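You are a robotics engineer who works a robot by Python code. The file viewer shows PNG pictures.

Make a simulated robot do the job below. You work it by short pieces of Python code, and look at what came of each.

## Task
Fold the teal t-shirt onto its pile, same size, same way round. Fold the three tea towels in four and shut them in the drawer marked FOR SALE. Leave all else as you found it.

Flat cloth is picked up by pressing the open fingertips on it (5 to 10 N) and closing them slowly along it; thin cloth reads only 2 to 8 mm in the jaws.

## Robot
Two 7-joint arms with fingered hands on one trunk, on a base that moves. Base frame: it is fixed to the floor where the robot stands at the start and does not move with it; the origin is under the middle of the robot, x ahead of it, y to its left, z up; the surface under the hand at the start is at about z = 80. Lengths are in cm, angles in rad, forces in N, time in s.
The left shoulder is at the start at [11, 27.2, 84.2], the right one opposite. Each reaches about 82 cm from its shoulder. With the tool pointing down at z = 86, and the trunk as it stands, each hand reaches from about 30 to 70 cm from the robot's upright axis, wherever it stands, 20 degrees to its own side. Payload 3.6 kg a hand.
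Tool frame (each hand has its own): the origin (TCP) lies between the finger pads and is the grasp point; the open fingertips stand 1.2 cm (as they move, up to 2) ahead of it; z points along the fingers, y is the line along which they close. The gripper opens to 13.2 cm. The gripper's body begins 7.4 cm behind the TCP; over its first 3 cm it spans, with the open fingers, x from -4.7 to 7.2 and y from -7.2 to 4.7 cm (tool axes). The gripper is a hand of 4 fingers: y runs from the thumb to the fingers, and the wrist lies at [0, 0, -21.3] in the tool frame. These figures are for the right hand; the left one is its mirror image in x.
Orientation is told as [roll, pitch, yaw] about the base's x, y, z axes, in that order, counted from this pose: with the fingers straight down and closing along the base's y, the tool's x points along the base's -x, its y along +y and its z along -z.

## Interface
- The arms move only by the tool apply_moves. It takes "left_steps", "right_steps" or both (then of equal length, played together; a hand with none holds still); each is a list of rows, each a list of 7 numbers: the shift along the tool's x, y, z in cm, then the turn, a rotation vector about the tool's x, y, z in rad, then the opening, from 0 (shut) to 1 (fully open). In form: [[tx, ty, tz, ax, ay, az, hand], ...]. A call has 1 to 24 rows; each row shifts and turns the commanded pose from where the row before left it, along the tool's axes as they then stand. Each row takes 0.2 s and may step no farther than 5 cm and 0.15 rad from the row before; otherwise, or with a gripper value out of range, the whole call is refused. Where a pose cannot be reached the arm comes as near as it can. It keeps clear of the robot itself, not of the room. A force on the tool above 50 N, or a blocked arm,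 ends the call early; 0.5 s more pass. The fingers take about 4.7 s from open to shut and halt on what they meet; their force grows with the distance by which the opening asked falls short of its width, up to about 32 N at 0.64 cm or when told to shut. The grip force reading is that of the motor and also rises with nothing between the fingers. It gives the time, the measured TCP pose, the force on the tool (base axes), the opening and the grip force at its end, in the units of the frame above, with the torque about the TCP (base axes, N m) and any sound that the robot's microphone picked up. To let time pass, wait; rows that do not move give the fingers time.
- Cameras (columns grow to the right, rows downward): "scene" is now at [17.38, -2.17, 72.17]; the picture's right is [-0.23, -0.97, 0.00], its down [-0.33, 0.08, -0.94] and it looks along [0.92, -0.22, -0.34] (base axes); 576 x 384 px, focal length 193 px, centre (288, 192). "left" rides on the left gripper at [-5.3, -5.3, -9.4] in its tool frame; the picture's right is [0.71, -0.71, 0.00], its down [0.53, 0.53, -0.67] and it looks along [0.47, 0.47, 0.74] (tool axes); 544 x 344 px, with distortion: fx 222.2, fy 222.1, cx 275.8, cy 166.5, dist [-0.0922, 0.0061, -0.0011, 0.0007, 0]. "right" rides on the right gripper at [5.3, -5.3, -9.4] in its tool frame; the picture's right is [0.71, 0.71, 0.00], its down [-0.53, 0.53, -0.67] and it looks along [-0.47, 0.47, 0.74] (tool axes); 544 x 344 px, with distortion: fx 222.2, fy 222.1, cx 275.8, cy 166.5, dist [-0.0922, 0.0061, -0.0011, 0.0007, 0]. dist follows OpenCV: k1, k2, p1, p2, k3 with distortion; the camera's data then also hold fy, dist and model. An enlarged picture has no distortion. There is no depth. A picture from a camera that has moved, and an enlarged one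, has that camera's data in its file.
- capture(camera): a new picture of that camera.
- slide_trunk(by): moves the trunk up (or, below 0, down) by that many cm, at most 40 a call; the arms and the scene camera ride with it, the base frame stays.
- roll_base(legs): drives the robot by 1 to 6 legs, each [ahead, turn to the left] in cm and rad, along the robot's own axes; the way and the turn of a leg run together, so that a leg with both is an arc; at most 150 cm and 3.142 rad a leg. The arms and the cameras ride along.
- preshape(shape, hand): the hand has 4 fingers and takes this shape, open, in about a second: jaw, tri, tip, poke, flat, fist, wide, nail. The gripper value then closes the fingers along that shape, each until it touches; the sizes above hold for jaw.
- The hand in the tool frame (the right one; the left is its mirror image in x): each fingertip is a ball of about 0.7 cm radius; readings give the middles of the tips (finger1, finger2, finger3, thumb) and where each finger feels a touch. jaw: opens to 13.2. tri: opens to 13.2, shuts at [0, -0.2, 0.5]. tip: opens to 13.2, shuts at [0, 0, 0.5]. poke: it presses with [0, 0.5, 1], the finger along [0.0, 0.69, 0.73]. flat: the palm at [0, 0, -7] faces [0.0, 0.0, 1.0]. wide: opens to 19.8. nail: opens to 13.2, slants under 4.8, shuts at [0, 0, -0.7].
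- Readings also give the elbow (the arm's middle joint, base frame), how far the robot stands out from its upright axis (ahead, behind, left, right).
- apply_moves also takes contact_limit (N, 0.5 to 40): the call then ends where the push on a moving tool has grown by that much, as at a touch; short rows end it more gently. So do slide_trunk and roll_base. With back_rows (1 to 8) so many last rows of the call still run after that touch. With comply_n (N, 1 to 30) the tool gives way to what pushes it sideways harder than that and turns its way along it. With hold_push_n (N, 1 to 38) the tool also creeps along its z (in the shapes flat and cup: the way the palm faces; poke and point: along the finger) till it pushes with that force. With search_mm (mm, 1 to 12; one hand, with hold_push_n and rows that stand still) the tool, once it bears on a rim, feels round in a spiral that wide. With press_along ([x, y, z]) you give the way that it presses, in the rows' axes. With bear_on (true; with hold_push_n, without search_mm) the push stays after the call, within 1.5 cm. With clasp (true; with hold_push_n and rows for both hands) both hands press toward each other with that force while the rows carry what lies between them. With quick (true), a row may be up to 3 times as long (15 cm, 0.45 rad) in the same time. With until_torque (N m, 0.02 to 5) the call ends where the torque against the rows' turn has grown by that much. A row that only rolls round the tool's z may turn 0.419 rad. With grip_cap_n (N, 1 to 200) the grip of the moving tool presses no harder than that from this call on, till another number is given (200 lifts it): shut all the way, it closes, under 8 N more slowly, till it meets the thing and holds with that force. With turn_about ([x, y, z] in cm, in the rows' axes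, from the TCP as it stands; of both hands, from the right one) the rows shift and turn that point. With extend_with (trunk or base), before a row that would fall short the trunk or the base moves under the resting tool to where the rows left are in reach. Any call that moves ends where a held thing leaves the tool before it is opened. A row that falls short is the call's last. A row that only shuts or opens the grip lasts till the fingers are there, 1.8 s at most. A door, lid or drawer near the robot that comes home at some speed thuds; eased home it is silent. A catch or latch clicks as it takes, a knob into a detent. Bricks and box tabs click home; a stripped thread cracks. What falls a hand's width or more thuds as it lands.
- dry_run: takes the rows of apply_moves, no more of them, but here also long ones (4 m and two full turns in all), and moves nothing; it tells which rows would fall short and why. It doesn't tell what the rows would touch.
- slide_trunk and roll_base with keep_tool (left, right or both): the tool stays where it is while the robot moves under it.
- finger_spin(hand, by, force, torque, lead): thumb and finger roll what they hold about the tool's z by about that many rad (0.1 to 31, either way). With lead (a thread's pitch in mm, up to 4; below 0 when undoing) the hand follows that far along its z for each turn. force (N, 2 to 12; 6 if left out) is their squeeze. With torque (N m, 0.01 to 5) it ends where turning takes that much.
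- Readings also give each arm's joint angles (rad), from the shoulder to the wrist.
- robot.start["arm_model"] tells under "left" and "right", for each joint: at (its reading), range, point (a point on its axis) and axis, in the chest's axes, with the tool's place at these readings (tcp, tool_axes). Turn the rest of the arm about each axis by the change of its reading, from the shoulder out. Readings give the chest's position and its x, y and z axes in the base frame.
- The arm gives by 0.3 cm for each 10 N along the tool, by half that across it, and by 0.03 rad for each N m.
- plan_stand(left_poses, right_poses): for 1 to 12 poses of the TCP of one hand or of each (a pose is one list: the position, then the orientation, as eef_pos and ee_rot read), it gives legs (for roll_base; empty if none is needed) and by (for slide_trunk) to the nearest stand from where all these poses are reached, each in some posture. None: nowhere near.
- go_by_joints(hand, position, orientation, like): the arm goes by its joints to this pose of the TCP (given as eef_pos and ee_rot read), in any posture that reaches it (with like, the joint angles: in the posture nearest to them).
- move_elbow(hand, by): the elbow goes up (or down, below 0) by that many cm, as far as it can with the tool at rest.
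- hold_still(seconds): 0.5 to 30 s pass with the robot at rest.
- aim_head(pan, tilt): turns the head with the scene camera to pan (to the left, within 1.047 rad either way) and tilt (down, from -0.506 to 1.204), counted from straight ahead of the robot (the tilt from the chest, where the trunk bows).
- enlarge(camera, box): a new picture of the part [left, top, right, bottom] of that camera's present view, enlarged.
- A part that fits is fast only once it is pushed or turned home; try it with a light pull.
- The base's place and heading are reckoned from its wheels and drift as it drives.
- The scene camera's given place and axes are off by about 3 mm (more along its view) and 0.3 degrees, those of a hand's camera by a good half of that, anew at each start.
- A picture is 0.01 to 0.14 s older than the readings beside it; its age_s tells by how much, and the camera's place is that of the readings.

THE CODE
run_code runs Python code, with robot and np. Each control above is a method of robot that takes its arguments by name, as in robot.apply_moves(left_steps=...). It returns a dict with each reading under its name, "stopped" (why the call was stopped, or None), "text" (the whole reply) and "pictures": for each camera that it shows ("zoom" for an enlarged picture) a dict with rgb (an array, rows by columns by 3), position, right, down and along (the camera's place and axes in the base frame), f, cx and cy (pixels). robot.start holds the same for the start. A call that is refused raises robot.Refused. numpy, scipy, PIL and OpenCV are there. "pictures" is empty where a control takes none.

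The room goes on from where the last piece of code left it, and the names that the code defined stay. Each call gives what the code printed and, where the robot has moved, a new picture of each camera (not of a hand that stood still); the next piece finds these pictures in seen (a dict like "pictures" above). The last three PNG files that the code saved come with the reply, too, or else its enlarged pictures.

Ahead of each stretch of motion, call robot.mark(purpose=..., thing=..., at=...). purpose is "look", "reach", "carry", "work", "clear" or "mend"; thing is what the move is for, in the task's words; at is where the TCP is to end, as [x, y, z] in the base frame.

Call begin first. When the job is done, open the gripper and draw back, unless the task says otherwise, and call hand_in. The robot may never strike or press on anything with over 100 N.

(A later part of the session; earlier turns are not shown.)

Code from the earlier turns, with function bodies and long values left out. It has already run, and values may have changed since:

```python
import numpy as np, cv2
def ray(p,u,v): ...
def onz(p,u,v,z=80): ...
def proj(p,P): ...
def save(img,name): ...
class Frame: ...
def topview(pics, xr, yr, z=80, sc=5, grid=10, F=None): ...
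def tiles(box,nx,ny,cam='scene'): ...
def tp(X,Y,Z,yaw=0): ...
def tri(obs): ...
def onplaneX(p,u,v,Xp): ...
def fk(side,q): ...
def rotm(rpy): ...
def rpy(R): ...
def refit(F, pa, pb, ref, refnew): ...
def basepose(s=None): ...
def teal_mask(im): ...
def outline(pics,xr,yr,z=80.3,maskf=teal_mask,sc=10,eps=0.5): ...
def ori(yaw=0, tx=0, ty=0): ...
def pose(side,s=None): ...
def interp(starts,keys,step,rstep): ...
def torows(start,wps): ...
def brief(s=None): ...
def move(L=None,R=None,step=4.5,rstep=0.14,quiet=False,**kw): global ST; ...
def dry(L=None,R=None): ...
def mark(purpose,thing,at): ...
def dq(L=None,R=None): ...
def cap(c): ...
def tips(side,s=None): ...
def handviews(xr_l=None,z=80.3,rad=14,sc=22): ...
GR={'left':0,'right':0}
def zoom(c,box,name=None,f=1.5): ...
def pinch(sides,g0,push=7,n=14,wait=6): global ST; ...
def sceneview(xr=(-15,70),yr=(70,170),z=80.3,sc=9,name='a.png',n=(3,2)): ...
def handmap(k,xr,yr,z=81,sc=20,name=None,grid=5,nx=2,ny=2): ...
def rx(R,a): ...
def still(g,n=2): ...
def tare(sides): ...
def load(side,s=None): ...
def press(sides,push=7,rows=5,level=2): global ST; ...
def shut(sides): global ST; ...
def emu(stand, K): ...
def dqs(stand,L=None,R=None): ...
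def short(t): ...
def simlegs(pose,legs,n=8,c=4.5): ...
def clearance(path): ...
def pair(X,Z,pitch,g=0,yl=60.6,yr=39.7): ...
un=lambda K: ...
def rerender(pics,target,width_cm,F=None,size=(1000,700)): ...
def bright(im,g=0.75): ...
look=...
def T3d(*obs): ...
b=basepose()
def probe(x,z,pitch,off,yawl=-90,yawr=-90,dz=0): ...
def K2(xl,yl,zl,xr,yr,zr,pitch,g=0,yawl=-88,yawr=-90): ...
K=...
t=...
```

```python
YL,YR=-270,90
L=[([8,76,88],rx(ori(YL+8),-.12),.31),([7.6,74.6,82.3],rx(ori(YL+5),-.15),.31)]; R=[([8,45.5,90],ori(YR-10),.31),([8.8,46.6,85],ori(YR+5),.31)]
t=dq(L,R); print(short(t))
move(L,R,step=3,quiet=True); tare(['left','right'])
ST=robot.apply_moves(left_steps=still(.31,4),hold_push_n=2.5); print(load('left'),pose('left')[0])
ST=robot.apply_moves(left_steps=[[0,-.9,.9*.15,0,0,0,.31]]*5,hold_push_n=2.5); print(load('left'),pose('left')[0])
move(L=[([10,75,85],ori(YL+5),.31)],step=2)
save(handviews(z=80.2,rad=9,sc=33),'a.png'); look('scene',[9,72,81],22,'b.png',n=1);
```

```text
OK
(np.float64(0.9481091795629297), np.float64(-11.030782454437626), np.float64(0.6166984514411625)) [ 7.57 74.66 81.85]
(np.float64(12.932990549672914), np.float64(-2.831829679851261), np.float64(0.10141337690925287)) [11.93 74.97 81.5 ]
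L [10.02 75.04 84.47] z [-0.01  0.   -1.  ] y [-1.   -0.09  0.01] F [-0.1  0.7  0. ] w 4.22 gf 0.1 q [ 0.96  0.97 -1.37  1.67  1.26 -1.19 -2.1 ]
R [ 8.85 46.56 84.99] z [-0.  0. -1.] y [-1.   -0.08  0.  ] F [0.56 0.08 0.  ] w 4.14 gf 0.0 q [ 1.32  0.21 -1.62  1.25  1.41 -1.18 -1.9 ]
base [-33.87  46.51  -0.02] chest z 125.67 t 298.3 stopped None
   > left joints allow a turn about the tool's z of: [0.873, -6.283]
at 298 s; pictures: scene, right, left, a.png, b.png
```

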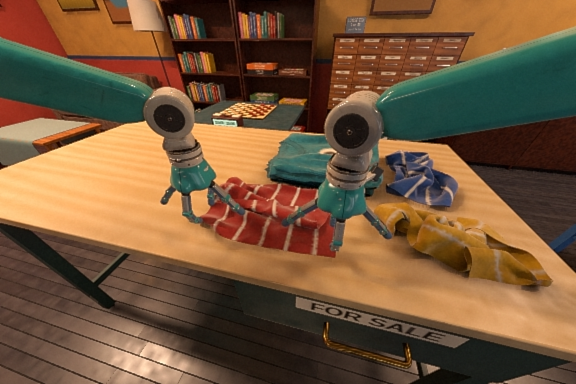

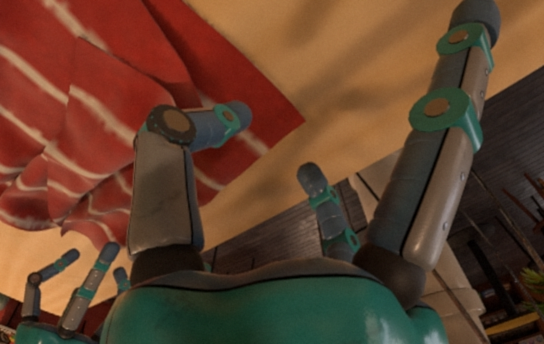

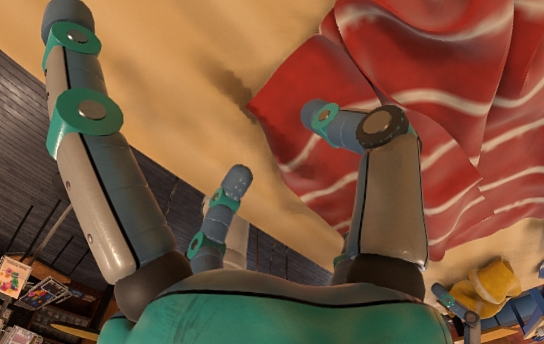

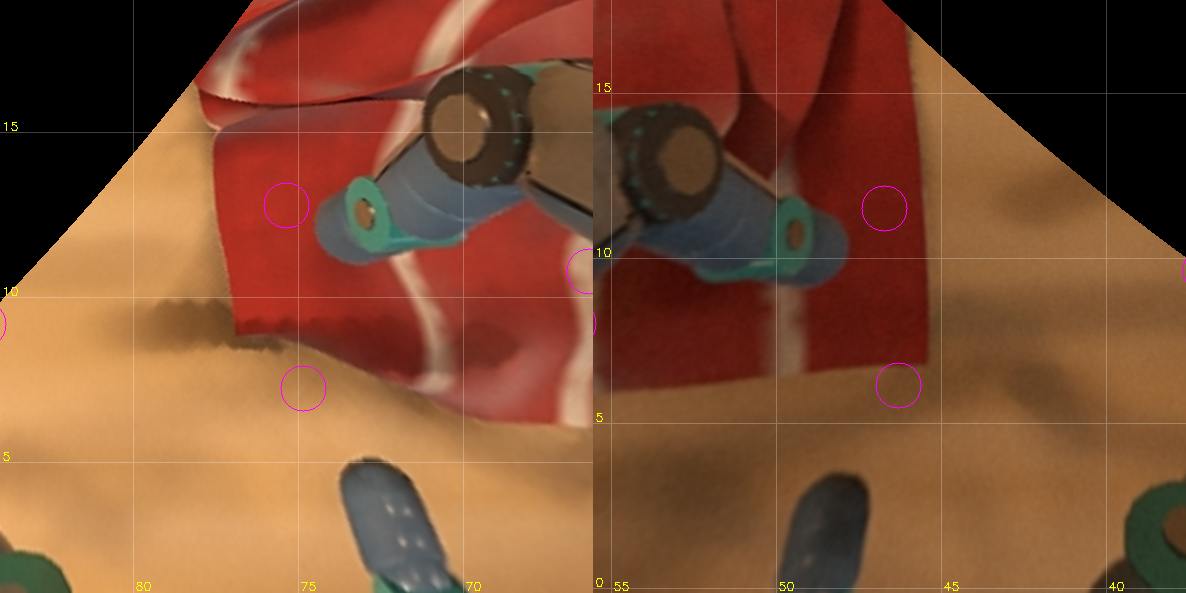

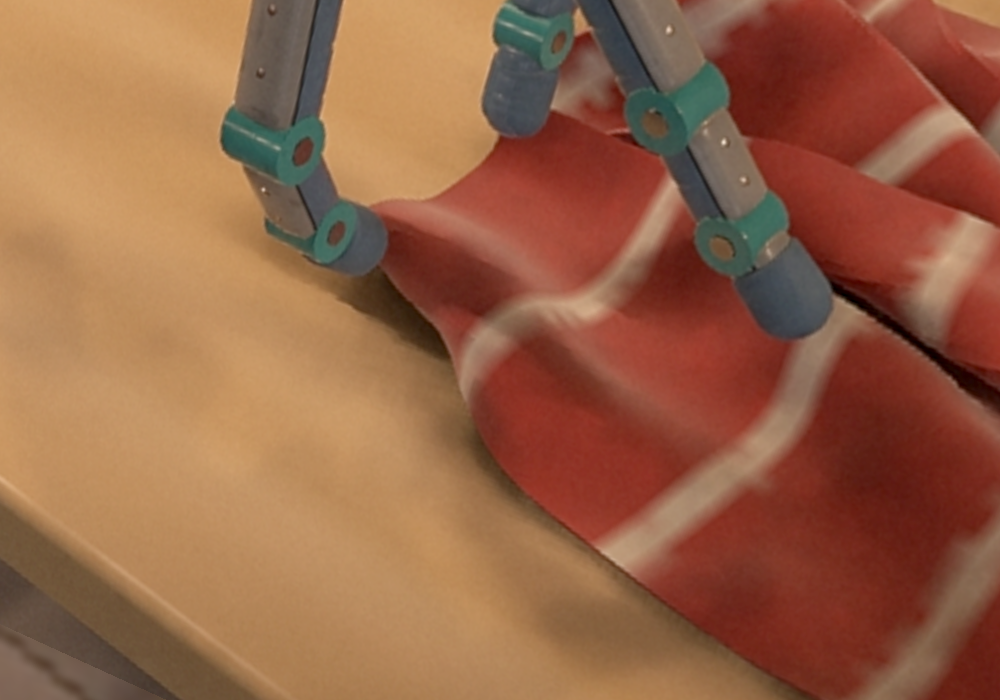

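```python
move(L=[([9.5,74.8,83.3],rx(ori(YL),.02),.31),([9.5,74.8,81.9],rx(ori(YL),.025),.31)],R=[([8.3,47.4,83.3],rx(ori(YR+3),.02),.31),([8.3,47.4,81.6],rx(ori(YR+3),.025),.31)],step=1.6,quiet=True)
tare(['left','right']); press(['left','right'],rows=5,push=6); shut(['left','right'])
move(L=[([9.8,75.2,86],ori(YL,3),0)],R=[([8.8,47.2,85.8],ori(YR+2,3),0)],step=1.2)
zoom('left',[160,70,400,230],'a.png');zoom('right',[150,70,390,230],'b.png');
```

```text
press left f 8.9 y 2.27 x 0.17 h 2.7 z 81.36
 press right f 4.2 y 1.76 x 0.29 h 2.7 z 81.09
 press left f 7.2 y 0.88 x 0.00 h 2.7 z 81.38
 press right f 7.5 y 1.28 x -0.17 h 2.7 z 81.09
L [ 9.62 74.74 81.44] z [ 0.01 -0.   -1.  ] y [-1.    0.   -0.01] F [0.42 1.56 9.1 ] w 0.0 gf 31.7 q [ 0.93  0.93 -1.4   1.62  1.2  -1.12 -2.17]
R [ 8.43 47.46 81.14] z [ 0.01 -0.   -1.  ] y [-1.   -0.05 -0.01] F [ 2.72 -0.54  8.4 ] w 0.0 gf 31.8 q [ 1.25  0.12 -1.65  1.13  1.36 -1.13 -1.89]
base [-33.87  46.51  -0.02] chest z 125.67 t 305.0 stopped None
   > right_touch: [-, [-0.31, 0.48, 1.49], -, -]
   > left joints allow a turn about the tool's z of: [0.873, -6.283]
   > right joints allow a turn about the tool's z of: [5.236, -1.047]
left [[-8.35, -0.01, 0.01], [-0.08, 0.68, 0.6], [8.14, 0.01, 0.2], [-0.04, -0.55, 0.38]]
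right [[8.63, -0.06, -0.22], [0.0, 0.62, 0.6], [-8.76, -0.05, -0.08], [-0.04, -0.51, 0.51]]
L [ 9.76 75.35 85.59] z [ 0.04  0.   -1.  ] y [-1.    0.   -0.04] F [ 0.24  0.32 -0.4 ] w 0.0 gf 31.9 q [ 0.96  1.02 -1.37  1.75  1.21 -1.17 -2.13]
R [ 8.65 47.21 85.31] z [ 0.05 -0.   -1.  ] y [-1.   -0.03 -0.05] F [ 0.5 -0.5  0.3] w 0.0 gf 32.4 q [ 1.32  0.2  -1.62  1.29  1.34 -1.18 -1.78]
base [-33.87  46.51  -0.02] chest z 125.67 t 307.0 stopped None
   > left joints allow a turn about the tool's z of: [0.873, -6.283]
   > right joints allow a turn about the tool's z of: [5.236, -1.222]
at 307 s; pictures: scene, right, left, a.png, b.png
```

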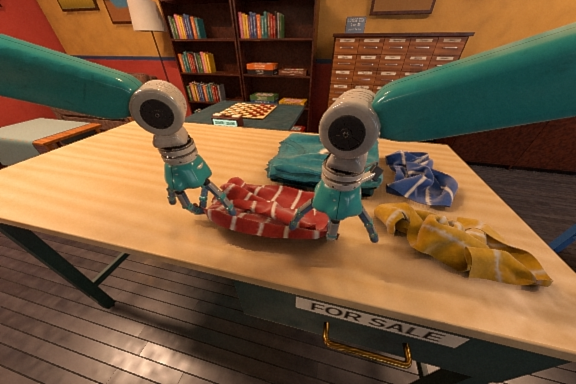

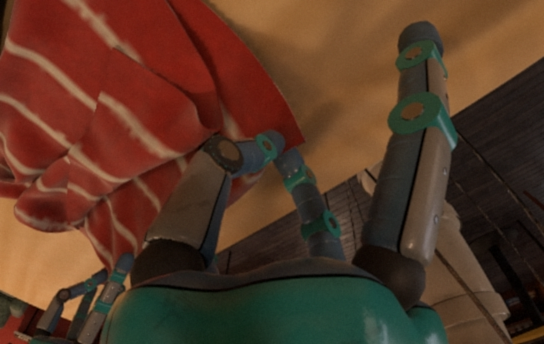

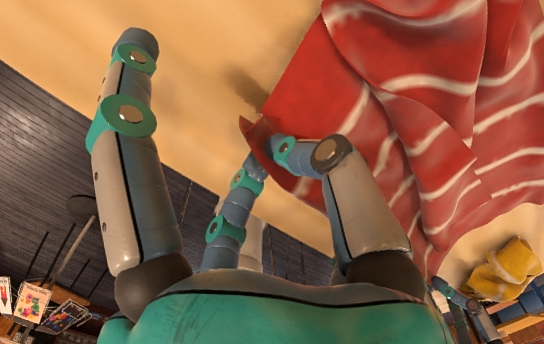

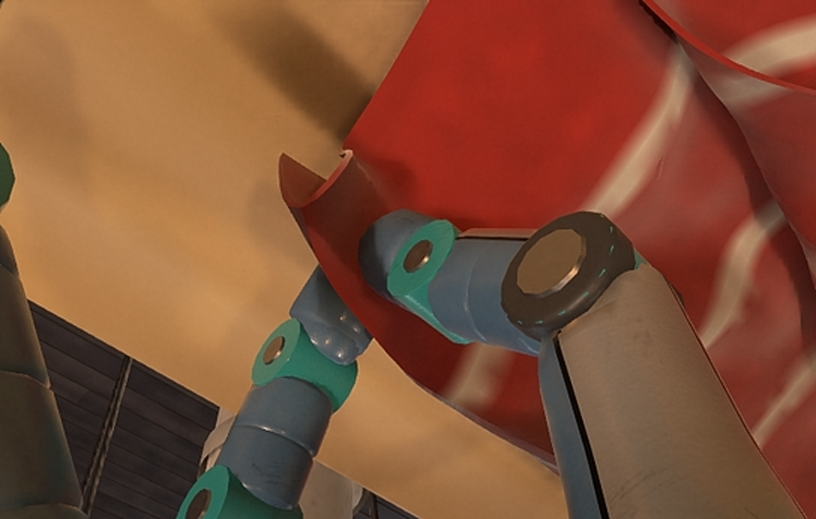

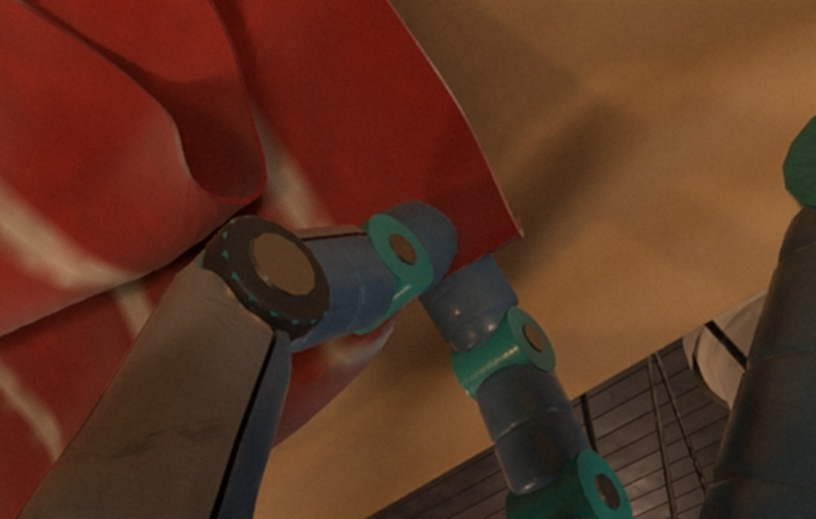

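```python
mark('work','red tea towel, first fold',[5,48,84])
K=[K2(12,75.5,97,12,47,97,10,0,YL,YR),K2(14,75.6,113,14,46.8,113,20,0,YL,YR),K2(8,75.7,131,8,46.6,131,28,0,YL,YR)]
t=dq(*un(K)); print(short(t))
if 'every row' in t:
    move(*un(K),step=2.5)
    vs=look('scene',[8,61,98],60,'a.png',size=(900,900))
```

```text
OK
L [  7.77  75.67 131.03] z [ 0.47 -0.   -0.88] y [-0.88  0.   -0.47] F [ 0.24  0.32 -0.3 ] w 0.0 gf 32.6 q [ 1.67  1.47 -0.91  2.11  1.74 -1.69 -2.05]
R [  7.78  46.57 131.02] z [ 0.47  0.   -0.88] y [-0.88 -0.   -0.47] F [ 0.5  0.5 -0.3] w 0.0 gf 31.9 q [ 2.08  0.57 -1.19  1.68  1.64 -1.68 -1.59]
base [-33.87  46.51  -0.02] chest z 125.62 t 311.5 stopped None
   > left joints allow a turn about the tool's z of: [0.873, -5.061]
   > right joints allow a turn about the tool's z of: [4.538, -1.396]
at 312 s; pictures: scene, right, left, a.png
```

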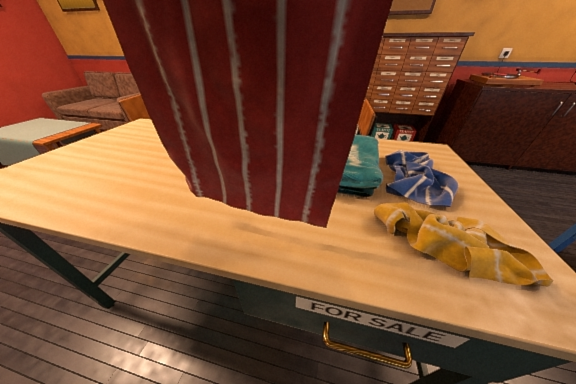

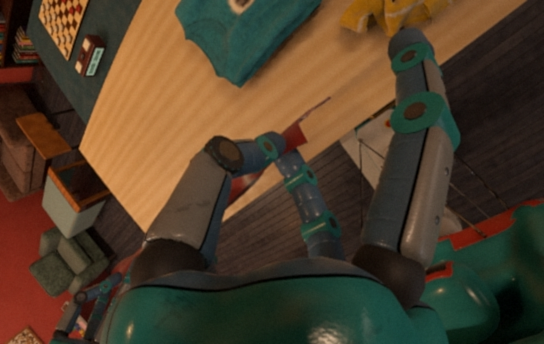

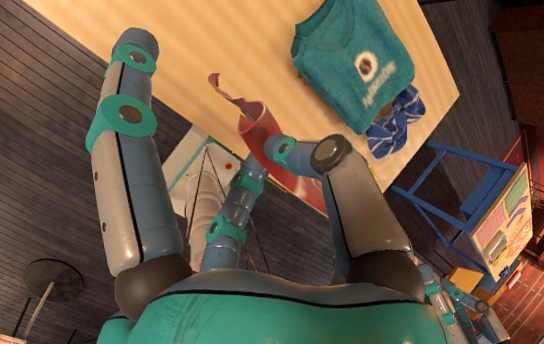

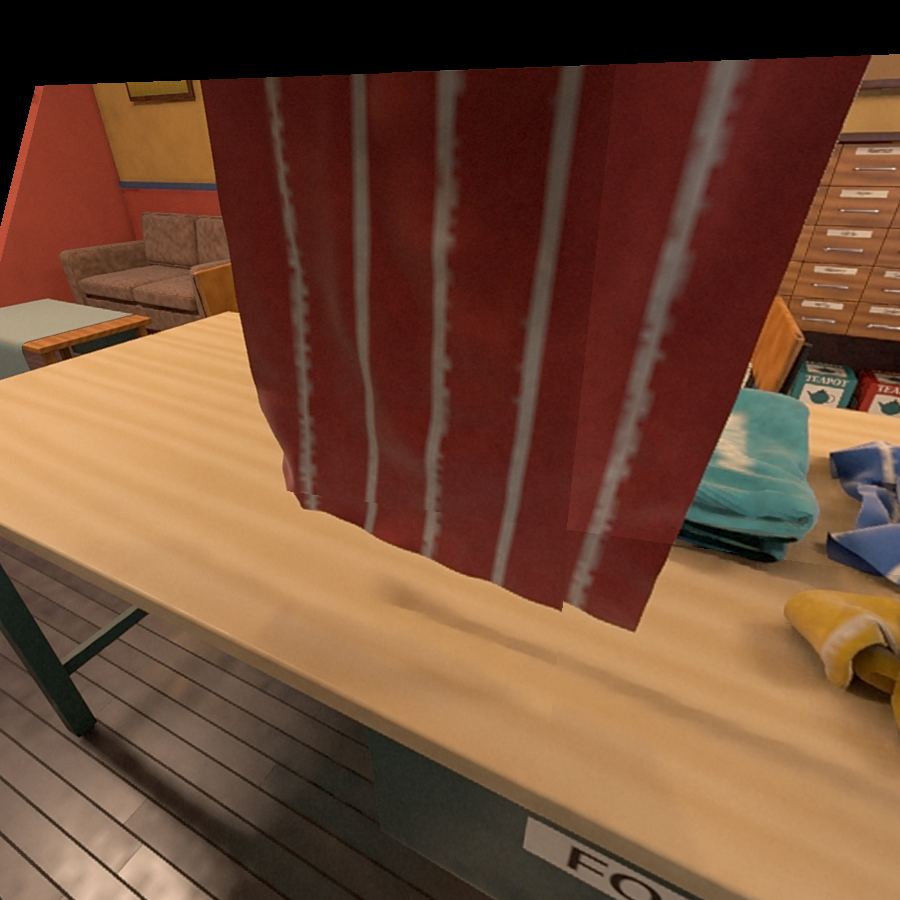

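```python
for uv in [(637,630),(500,587),(428,558),(310,510),(288,488),(260,403)]: print(uv,onplaneX(vs,*uv,8))
zoom('left',[170,50,330,160],'a.png')
K=[K2(-2.5,75.7,131,-2.5,46.6,131,15,0,YL,YR),K2(-2.5,75.7,119,-2.5,46.6,119,12,0,YL,YR),K2(10,75.7,117,10,46.6,117,25,0,YL,YR),K2(22,75.7,111,22,46.6,111,40,0,YL,YR),K2(32,75.7,103,32,46.6,103,50,0,YL,YR),K2(24,75.7,99,24,46.6,99,50,0,YL,YR),K2(5,75.7,85,5,46.6,85,65,0,YL,YR)]
print(short(dq(*un(K))))
```

```text
(637, 630) [ 8.   47.15 87.63]
(500, 587) [ 8.   56.86 87.25]
(428, 558) [ 8.   62.92 87.68]
(310, 510) [ 8.   74.46 88.57]
(288, 488) [ 8.   76.56 90.25]
(260, 403) [ 8.   77.76 98.06]
OK
at 314 s; pictures: scene, a.png
```

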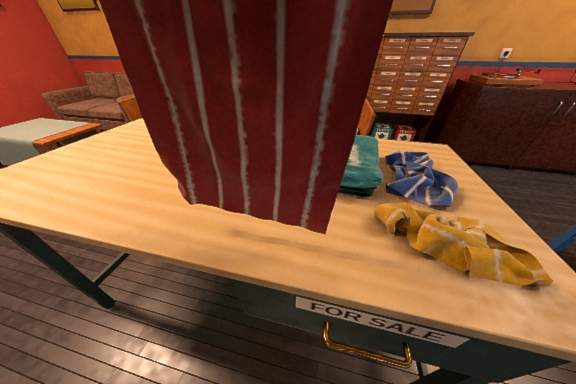

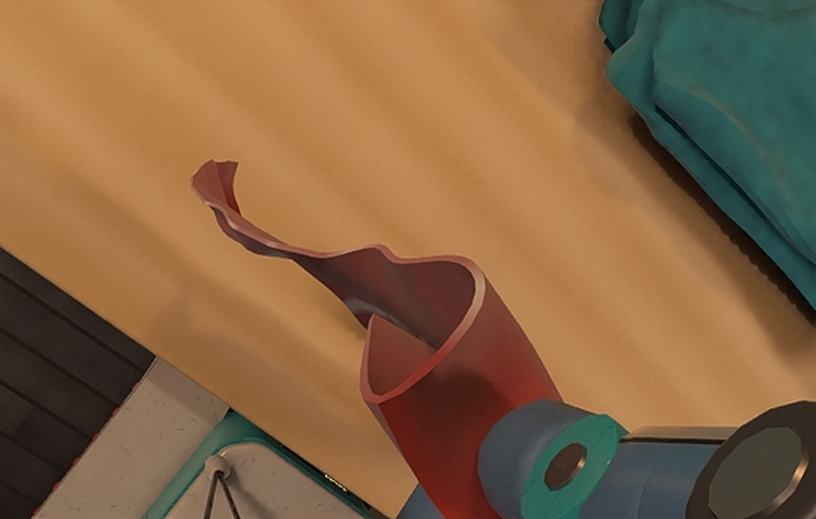

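```python
def KK(X,Z,pitch,g=0,yl=75.7,yr=46.6): return K2(X,yl,Z,X,yr,Z,pitch,g,YL,YR)
K=[KK(1,130,20),KK(-2.3,127,14)]
move(*un(K),step=1.5,quiet=True)
K=[KK(-2.3,116.5,12),KK(9,115.5,24),KK(20,111.5,38),KK(28,105.5,48)]
move(*un(K),step=1.6)
V=sceneview(z=80.2,xr=(-8,32),yr=(35,90),sc=18,n=(2,2))
look('scene',[8,62,82],50,'b.png');
```

```text
L [ 27.97  75.68 105.35] z [ 0.74 -0.01 -0.67] y [-0.67  0.   -0.74] F [ 0.2 -0.9 -0.2] w 0.0 gf 31.9 q [ 1.13  1.11 -1.21  1.8   0.68 -1.   -1.93]
R [ 28.01  46.77 105.52] z [ 0.74  0.01 -0.67] y [-0.67  0.   -0.74] F [ 0.48  1.14 -0.6 ] w 0.0 gf 31.9 q [ 1.65  0.31 -1.65  1.31  0.84 -1.11 -1.5 ]
base [-33.87  46.51  -0.02] chest z 125.74 t 323.6 stopped None
   > left joints allow a turn about the tool's z of: [2.094, -5.934]
   > right joints allow a turn about the tool's z of: [4.887, -1.745]
at 324 s; pictures: scene, right, left, a.png, b.png
```

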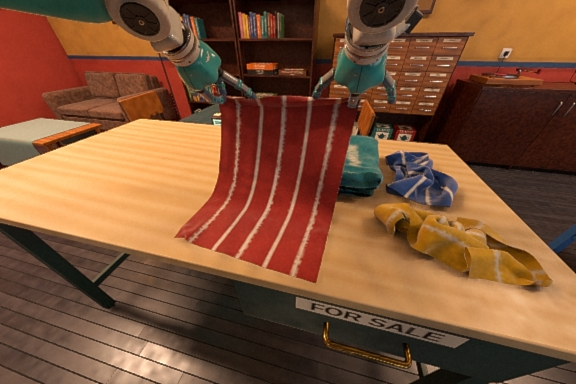

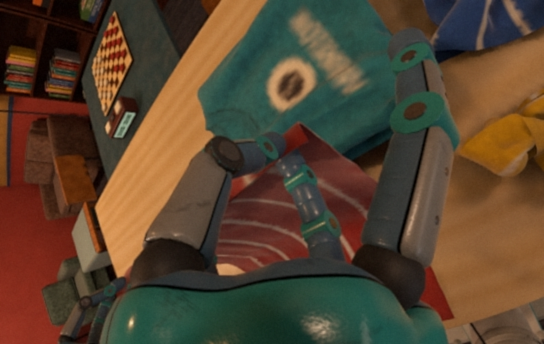

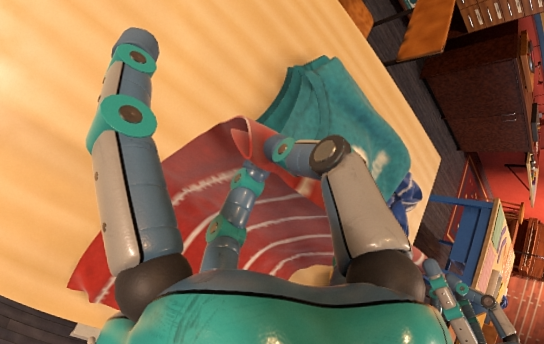

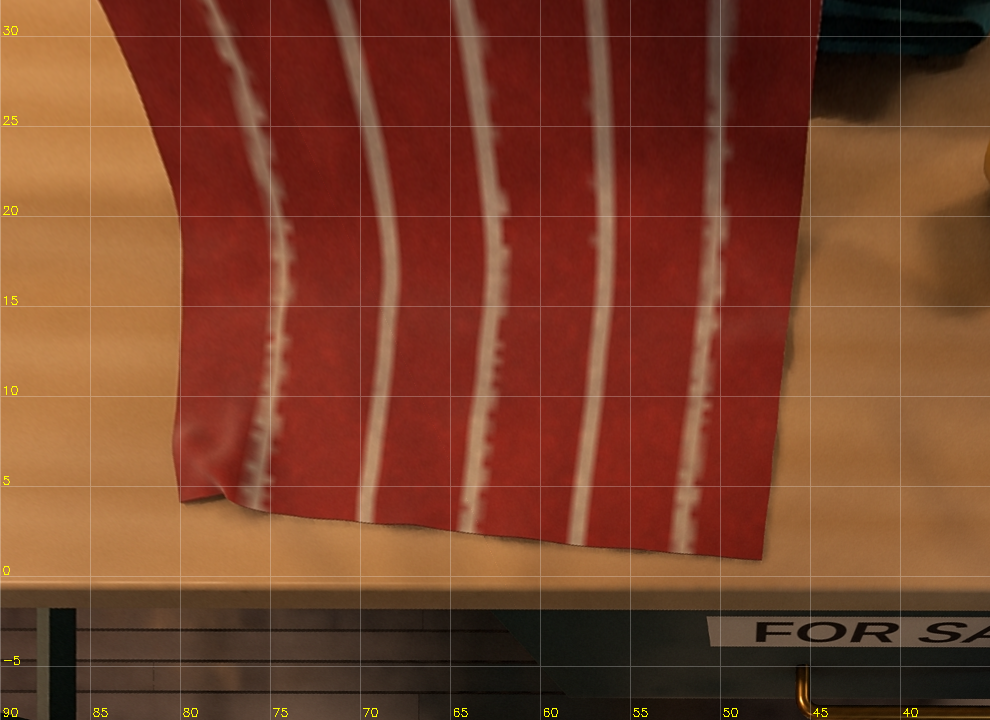

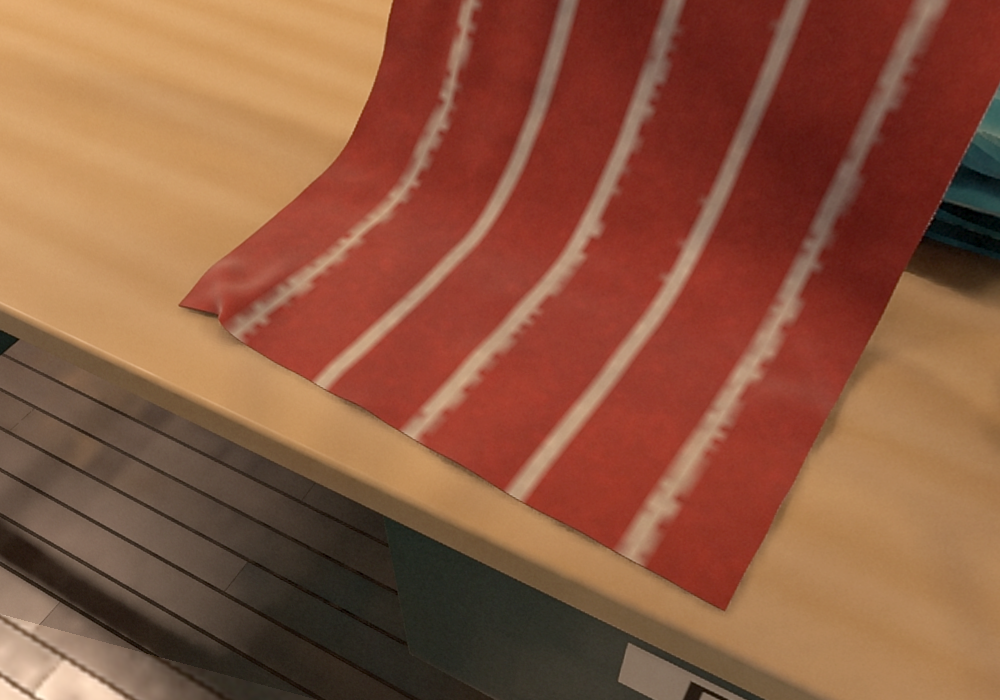

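```python
def KS(d,Z,pitch,g=0,sk=1.,yaw=-5):
    # d: distance along the towel from the goal line; sk: share of the final skew
    return K2(1.4+d+5.6*sk,75.7+2.5*sk-.09*d*sk,Z,1.4+d,46.6+3.3*sk-.09*d*sk,Z+.8*(1-sk),pitch,g,YL+yaw*sk,YR+yaw*sk)
K=[KS(24,101,50,sk=.4),KS(17.5,99,53,sk=.7),KS(11,95,57,sk=.9),KS(5,89.5,62),KS(1.2,85,66)]
t=dq(*un(K)); print(short(t))
if 'every row' in t:
    move(*un(K),step=1.8)
    V=sceneview(z=80.4,xr=(-8,32),yr=(35,90),sc=18,n=(2,2))
    save(handviews(z=80.3,rad=10,sc=30),'b.png')
```

```text
OK
L [ 8.14 77.97 85.09] z [ 0.91  0.   -0.41] y [-0.41  0.09 -0.91] F [-0.24 -0.82  0.  ] w 0.0 gf 31.7 q [ 0.34  1.06 -1.32  2.   -0.7  -1.09 -1.3 ]
R [ 2.64 49.68 84.93] z [ 0.91  0.   -0.41] y [-0.41  0.08 -0.91] F [ 1.52  0.86 -0.3 ] w 0.0 gf 32.0 q [ 1.19 -0.13 -2.1   1.53  0.16 -1.79 -0.67]
base [-33.87  46.51  -0.02] chest z 125.68 t 328.5 stopped None
   > left joints allow a turn about the tool's z of: [2.443, -5.934]
   > right joints allow a turn about the tool's z of: [4.712, 0.0]
at 328 s; pictures: scene, right, left, a.png, b.png
```

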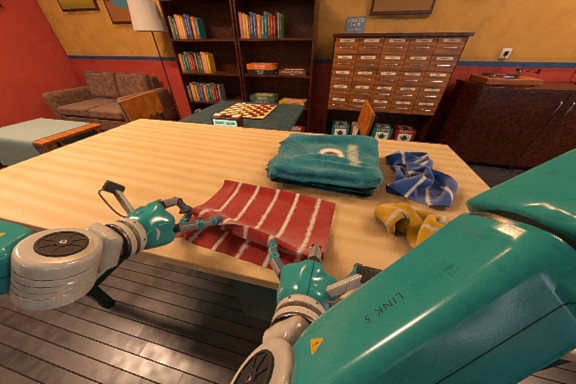

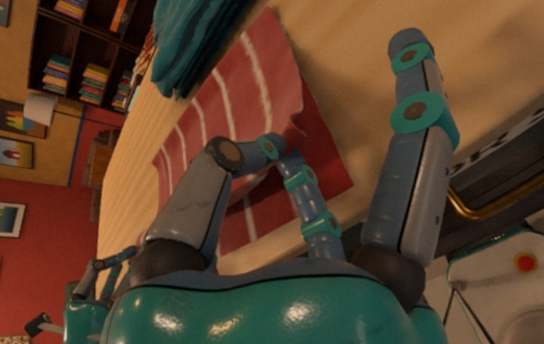

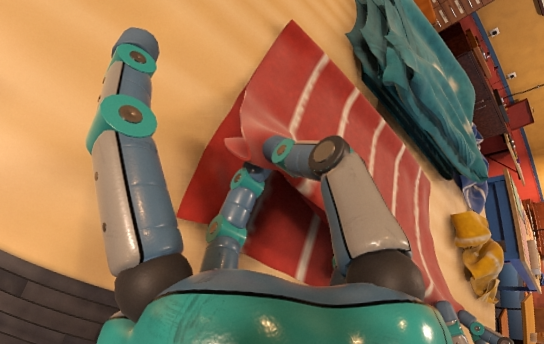

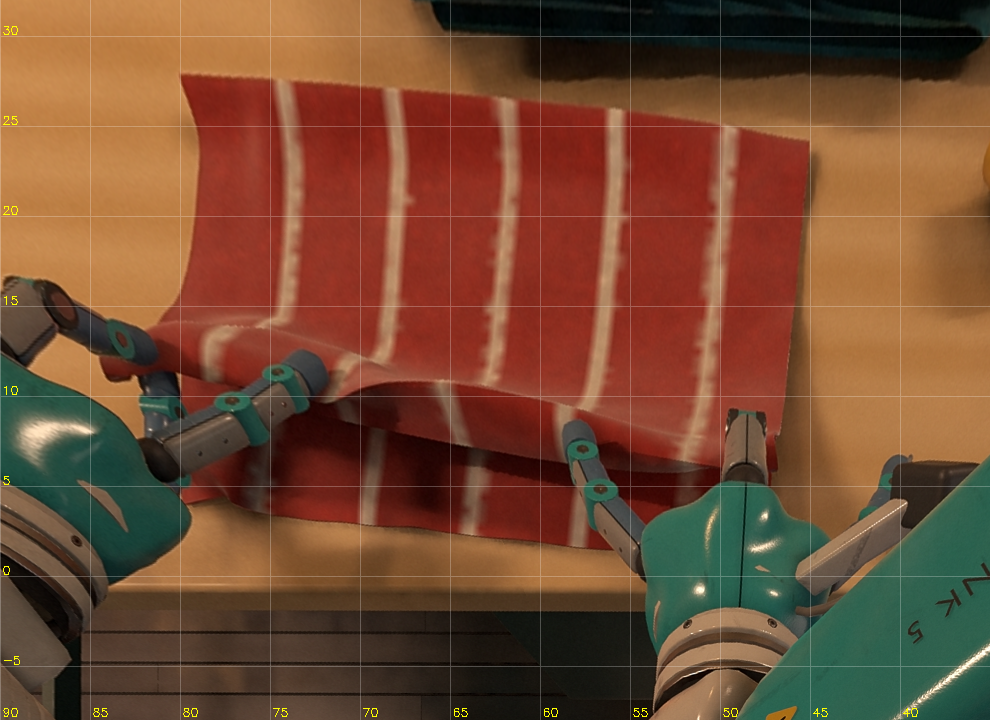

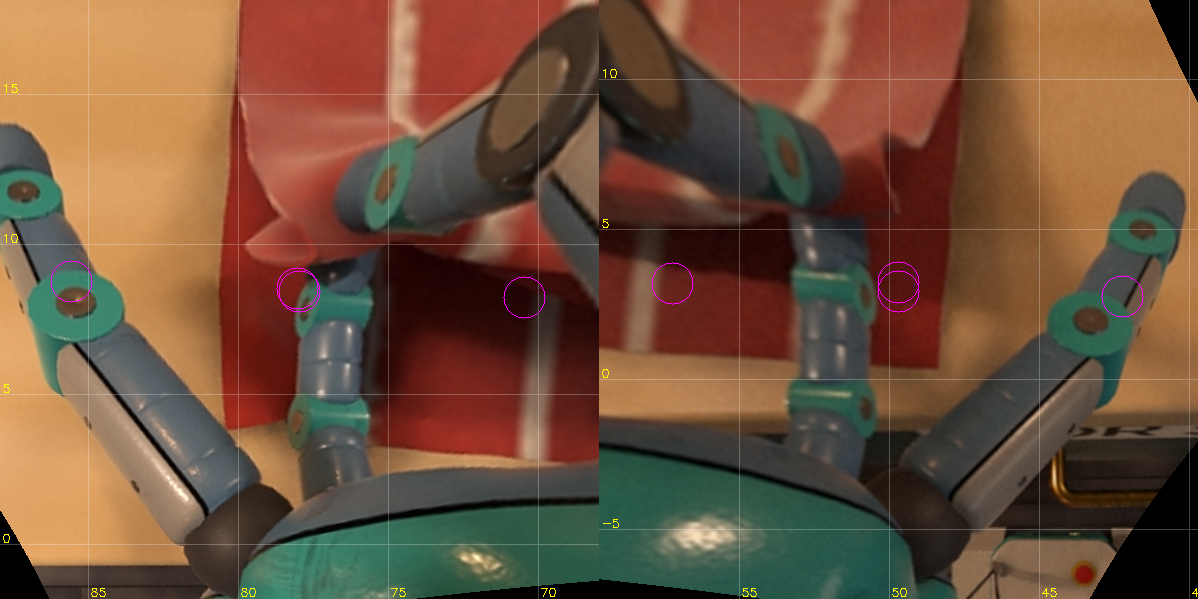

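```python
K=[K2(6.2,78.4,83.4,0.8,50.2,83.2,56,0,YL-5,YR-5)]
Kc=[K2(3,78.8,83.4,-2.2,50.4,83.2,55,.2,YL-5,YR-5),K2(0,79,86,-4,50.4,86,45,.2,YL-5,YR-5),K2(6,82,98,2,42,98,10,.31,YL+30,YR-30)]
t=dq(*un(K+Kc)); print(short(t))
if 'every row' in t:
    move(*un(K),step=1,quiet=True)
    mark('clear','red tea towel, first fold',[2,42,98])
    ST=robot.apply_moves(left_steps=still(.2,1),right_steps=still(.2,1))
    move(*un(Kc),step=2.5)
    V=sceneview(z=80.4,xr=(-8,32),yr=(35,90),sc=18,n=(2,2))
    look('scene',[10,63,81],45,'b.png');
```

```text
OK
L [ 6.12 81.97 98.03] z [ 0.17  0.01 -0.99] y [-0.85 -0.5  -0.15] F [ 0.14  0.52 -0.3 ] w 4.1 gf 0.2 q [ 0.91  1.44 -1.12  2.16  1.28 -1.24 -1.62]
R [ 2.08 42.09 98.07] z [ 0.17 -0.   -0.99] y [-0.85  0.5  -0.15] F [ 0.74 -0.18 -0.1 ] w 4.22 gf 0.0 q [ 1.23  0.46 -1.26  1.99  1.13 -1.65 -0.93]
base [-33.87  46.51  -0.02] chest z 125.63 t 334.5 stopped None
   > left joints allow a turn about the tool's z of: [1.396, -4.712]
   > right joints allow a turn about the tool's z of: [4.189, -2.269]
at 335 s; pictures: scene, right, left, a.png, b.png
```

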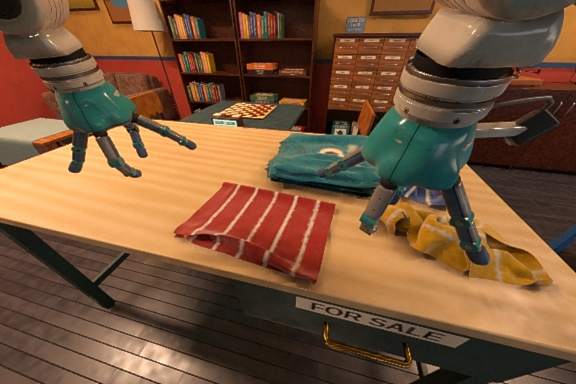

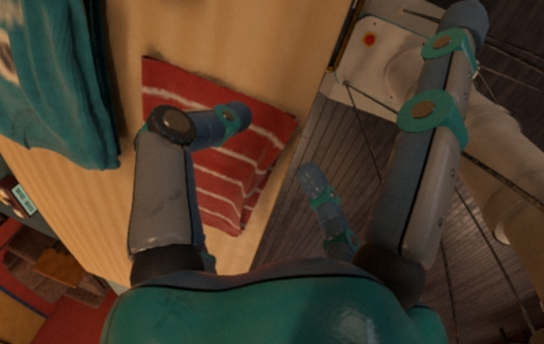

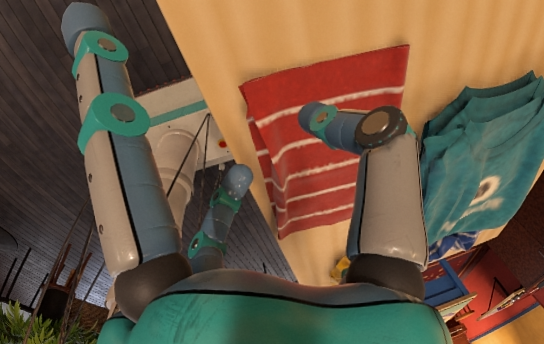

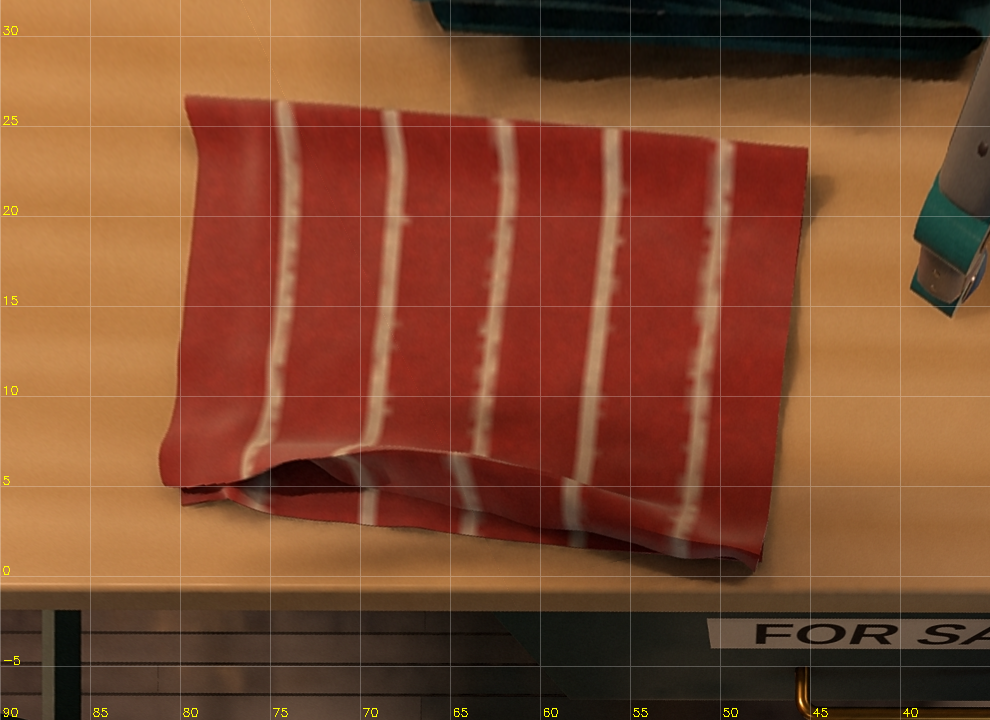

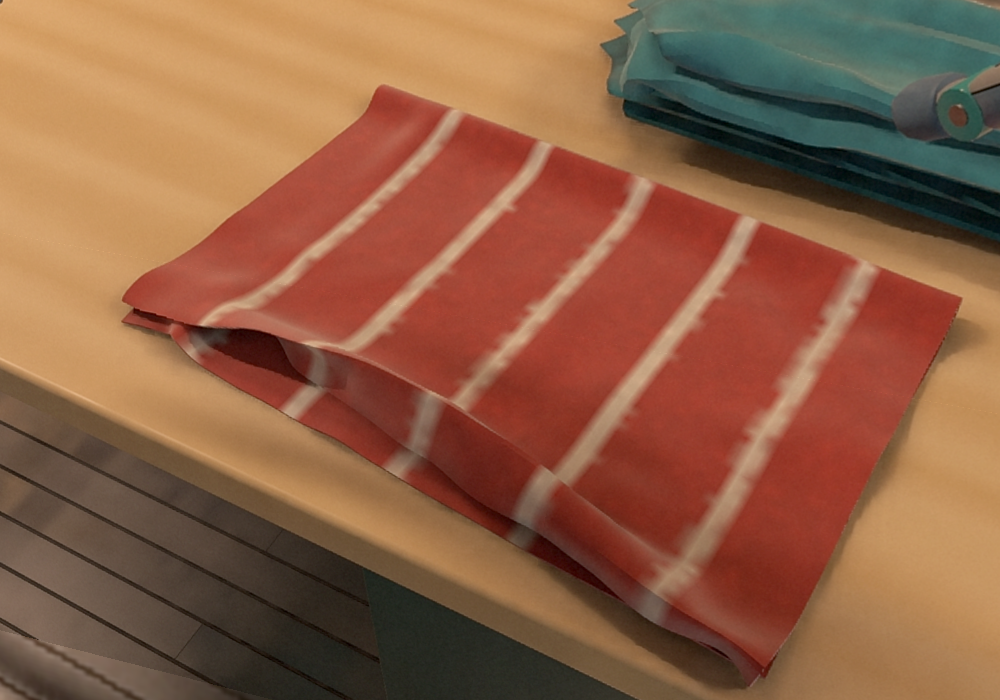

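```python
def scoop2(yl,yr,dz=0,h=0):
    L=[([15,62,90],ori(-190),.31),([20.5,47.4,86],ori(yl),.31),([20.5,47.4,81.5],ori(yl),.31)]
    R=[([0,40,95],ori(-90),.31),([3,49.2,86],ori(yr),.31),([3,49.2,81.3],ori(yr),.31)]
    return short(dqs((-33.87,46.5,h,dz),L,R))
for yl,yr in ((-199,-199),(-172,-172),(-185,-200)):
    print(yl,yr,scoop2(yl,yr,-12),'|',scoop2(yl,yr,0,-15),'|',scoop2(yl,yr,0,0))
def lay2(h,dz,yc):
    K=[K2(X,yc+8.8,Z,X,yc-8.8,Z,p,0,-103,-103) for X,Z,p in [(10,116,20),(-2.3,116,10),(-2.3,105,8),(21,100,45),(1,85.5,50)]]
    L,R=un(K); L=[([10,70,110],ori(-180),0)]+L; R=[([5,40,110],ori(0),0)]+R
    return short(dqs((-33.87,46.5,h,dz),L,R))
for h,dz in ((0,0),(0,-12),(15,0),(15,-12),(25,0)):
    print(h,dz,[lay2(h,dz,yc) for yc in (66,73)])
```

```text
-199 -199 r:2, 3:joint 6, 7 at its end:2.1 | r:3:the arm would meet the robot:4.9 | l:3:the arm is stretched:4.1
-172 -172 OK | r:3:the arm would meet the robot:2.2 | l:3:the arm is stretched:4.5
-185 -200 r:2, 3:joint 6, 7 at its end:2.3 | r:2, 3:the arm would meet the robot:0.4 | l:3:the arm is stretched:4.1
0 0 ['r:6:the arm would meet the robot:3.7', 'r:2, 3, 4, 5, 6:the arm would meet the robot:2.9']
0 -12 ['l:6:joint 4 at its end:7.1; r:6:the arm would meet the robot:3.7', 'l:6:joint 4 at its end:3.3; r:2, 3, 4, 5, 6:the arm would meet the robot:5.2']
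15 0 ['OK', 'r:6:the arm would meet the robot:3.7']
15 -12 ['OK', 'r:6:the arm would meet the robot:2.2']
25 0 ['OK', 'OK']
at 335 s; pictures: scene
```

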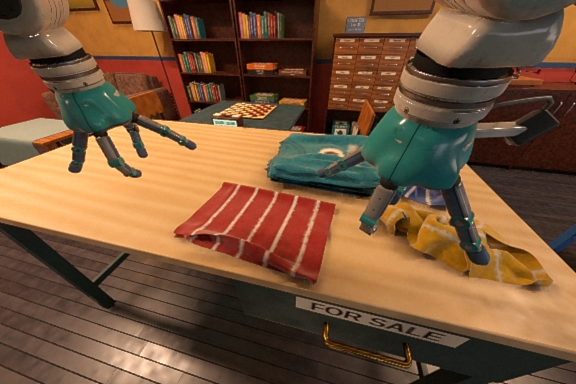

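```python
print(lay2(25,-12,73))
mark('work','red tea towel, smooth the edge',[0.5,64,82])
ST=robot.slide_trunk(by=-11)
# the hands sank with the trunk to about z=87
L=[([10.5,66,85.5],ori(-195),.7),([10,65,82.2],ori(-186),.7),([0,65.5,82.2],ori(-186),.7),([1,65,87],ori(-184),.5),([20.5,48,87],ori(-173),.31),([20.5,47.4,85],ori(-172),.31)]
R=[([0,36,89],ori(20),.31),([-1,34,89],ori(-20),.31),([-1,34,89],ori(-80),.31),([-1,36,89],ori(-110),.31),([2.5,47,87],ori(-168),.31),([3,49.4,85],ori(-172),.31)]
brief(); t=dq(L,R); print(short(t))
if 'every row' in t:
    move(L[:4],R[:4],step=2.5,quiet=True)
    mark('reach','red tea towel, right edge',[3,49.4,81.3])
    move(L[4:],R[4:])
    save(handviews(z=80.3,rad=9,sc=33),'a.png')
```

```text
OK
L [ 6.11 81.94 87.06] z [ 0.17  0.01 -0.99] y [-0.85 -0.5  -0.15] F [ 0.28  0.54 -0.1 ] w 4.1 gf 0.0 q [ 0.77  1.41 -0.93  2.17  1.25 -1.32 -1.64]
R [ 2.07 42.01 87.1 ] z [ 0.17 -0.   -0.99] y [-0.85  0.5  -0.15] F [ 0.56 -0.42  0.  ] w 4.22 gf 0.0 q [ 1.29  0.48 -1.3   2.01  1.15 -1.62 -0.89]
base [-33.87  46.51  -0.02] chest z 114.63 t 336.4 stopped None
OK
L [21.02 48.82 84.93] z [ 0.    0.01 -1.  ] y [ 0.07 -1.   -0.01] F [ 1.06 32.3   1.  ] w 4.1 gf 0.0 q [ 1.33  0.19 -1.07  0.9   1.2  -1.56 -0.58]
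R [ 3.53 48.08 84.85] z [ 0.   -0.01 -1.  ] y [ 0.03 -1.    0.01] F [ -0.26 -32.4    0.5 ] w 4.22 gf 0.1 q [ 1.19  0.23 -1.15  1.63  1.15 -1.72  3.05]
base [-33.87  46.51  -0.02] chest z 114.65 t 344.0 stopped None
   > left_touch: [[-8.67, 0.28, -1.41], -, -, -]
   > right_touch: [[8.66, -0.33, -1.13], -, -, -]
   > left joints allow a turn about the tool's z of: [2.443, -3.665]
   > right joints allow a turn about the tool's z of: [0.175, -5.934]
at 344 s; pictures: scene, right, left, a.png
```

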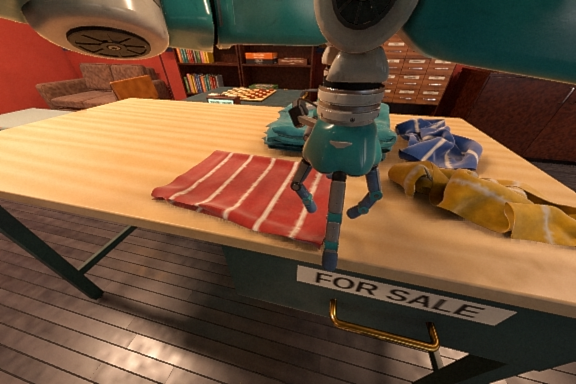

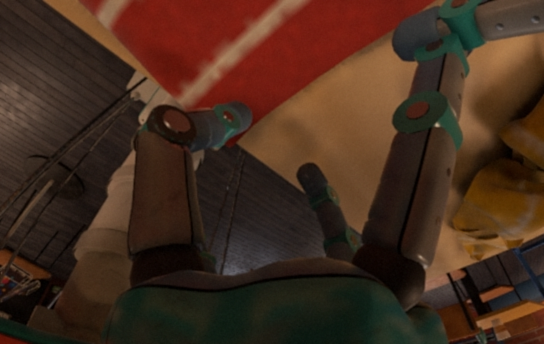

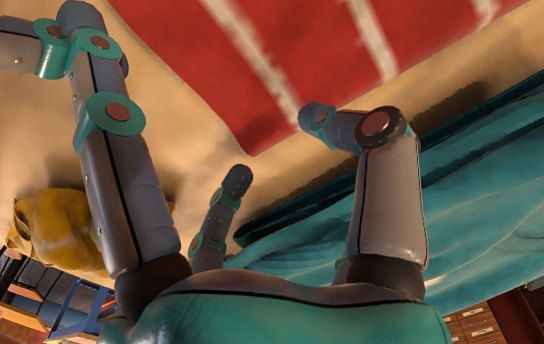

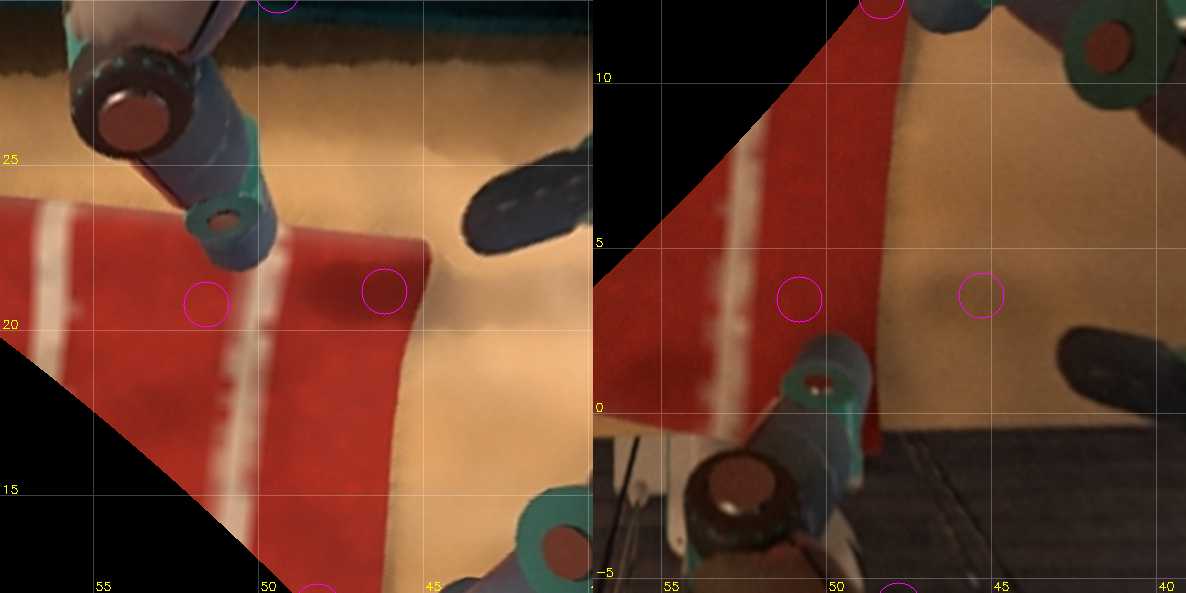

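```python
mark('mend','own hands touching',[3,46,85])
Rl=pose('left')[1]; Rr=pose('right')[1]
ST=robot.apply_moves(left_steps=[[*map(float,Rl.T@np.array([1,2,0.])),0,0,0,.31]]*2,right_steps=[[*map(float,Rr.T@np.array([-.3,-.8,0.])),0,0,0,.31]]*2); brief()
def handpts(side,p,R,g):
    m=1 if side=='right' else -1; P=[]
    def seg(a,b,r):
        for t in np.linspace(0,1,6): P.append((*(np.array(a)*(1-t)+np.array(b)*t),r))
    sx=9.6 if g>.05 else 8.3
    for s in (1,-1): seg((s*sx,0,-.5),(s*4,0,-7.5),.9)
    h=.7+6.6*g
    seg((0,h,.5),(0,max(h+1,4),-3.5),.9); seg((0,max(h+1,4),-3.5),(0,3.8,-7.5),1); seg((0,-h,.5),(0,-h-4.5,-1.8),.9); seg((0,-h-4.5,-1.8),(0,-4,-7.5),1)
    seg((0,0,-10),(0,0,-22),4.9); seg((m*3,-3,-12),(m*6.2,-6.2,-11),2.2)
    P=np.array(P); return P[:,:3]@R.T+p,P[:,3]
def handgap(L=None,R=None):
    st={k:pose(k) for k in ('left','right')}; w=interp(st,{'left':L,'right':R},1.5,.08); n=len(next(iter(w.values()))); best=(1e9,0)
    for i in range(n):
        a=handpts('left',*(w['left'][i] if 'left' in w else (*st['left'],GR['left']))); b=handpts('right',*(w['right'][i] if 'right' in w else (*st['right'],GR['right'])))
        d=(np.linalg.norm(a[0][:,None]-b[0][None],axis=2)-a[1][:,None]-b[1][None]).min()
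        if d<best[0]: best=(round(float(d),1),round(i/n,2))
    return best
def chk(L=None,R=None):
    t=short(dq(L,R)); g=handgap(L,R); print('reach',t,'| hand gap',g); return t=='OK' and g[0]>0.5
L=[([25.5,51,86.5],ori(-172),.31),([25,46,86.5],ori(-172),.31),([20.3,46.9,85],ori(-172),.31)]
R=[([1,47.5,85],ori(-170),.31),([1.5,50,85],ori(-170),.31),([2.6,50.0,85],ori(-170),.31)]
chk(L,R)
```

```text
L [22.23 51.58 85.06] z [ 0.01 -0.   -1.  ] y [ 0.14 -0.99  0.  ] F [0.42 0.06 0.4 ] w 4.1 gf 0.0 q [ 1.31  0.25 -1.05  0.92  1.2  -1.56 -0.56]
R [ 2.58 47.75 85.11] z [-0.  0. -1.] y [ 0.14 -0.99 -0.  ] F [ 0.78 -0.46  0.  ] w 4.22 gf 0.1 q [ 1.19  0.26 -1.17  1.69  1.18 -1.7   2.98]
base [-33.87  46.51  -0.02] chest z 114.71 t 345.6 stopped None
   > left joints allow a turn about the tool's z of: [2.443, -3.665]
   > right joints allow a turn about the tool's z of: [0.175, -5.934]
reach l:2:the arm is stretched:2.3 | hand gap (0.7, 0.0)
at 346 s; pictures: scene, right, left
```

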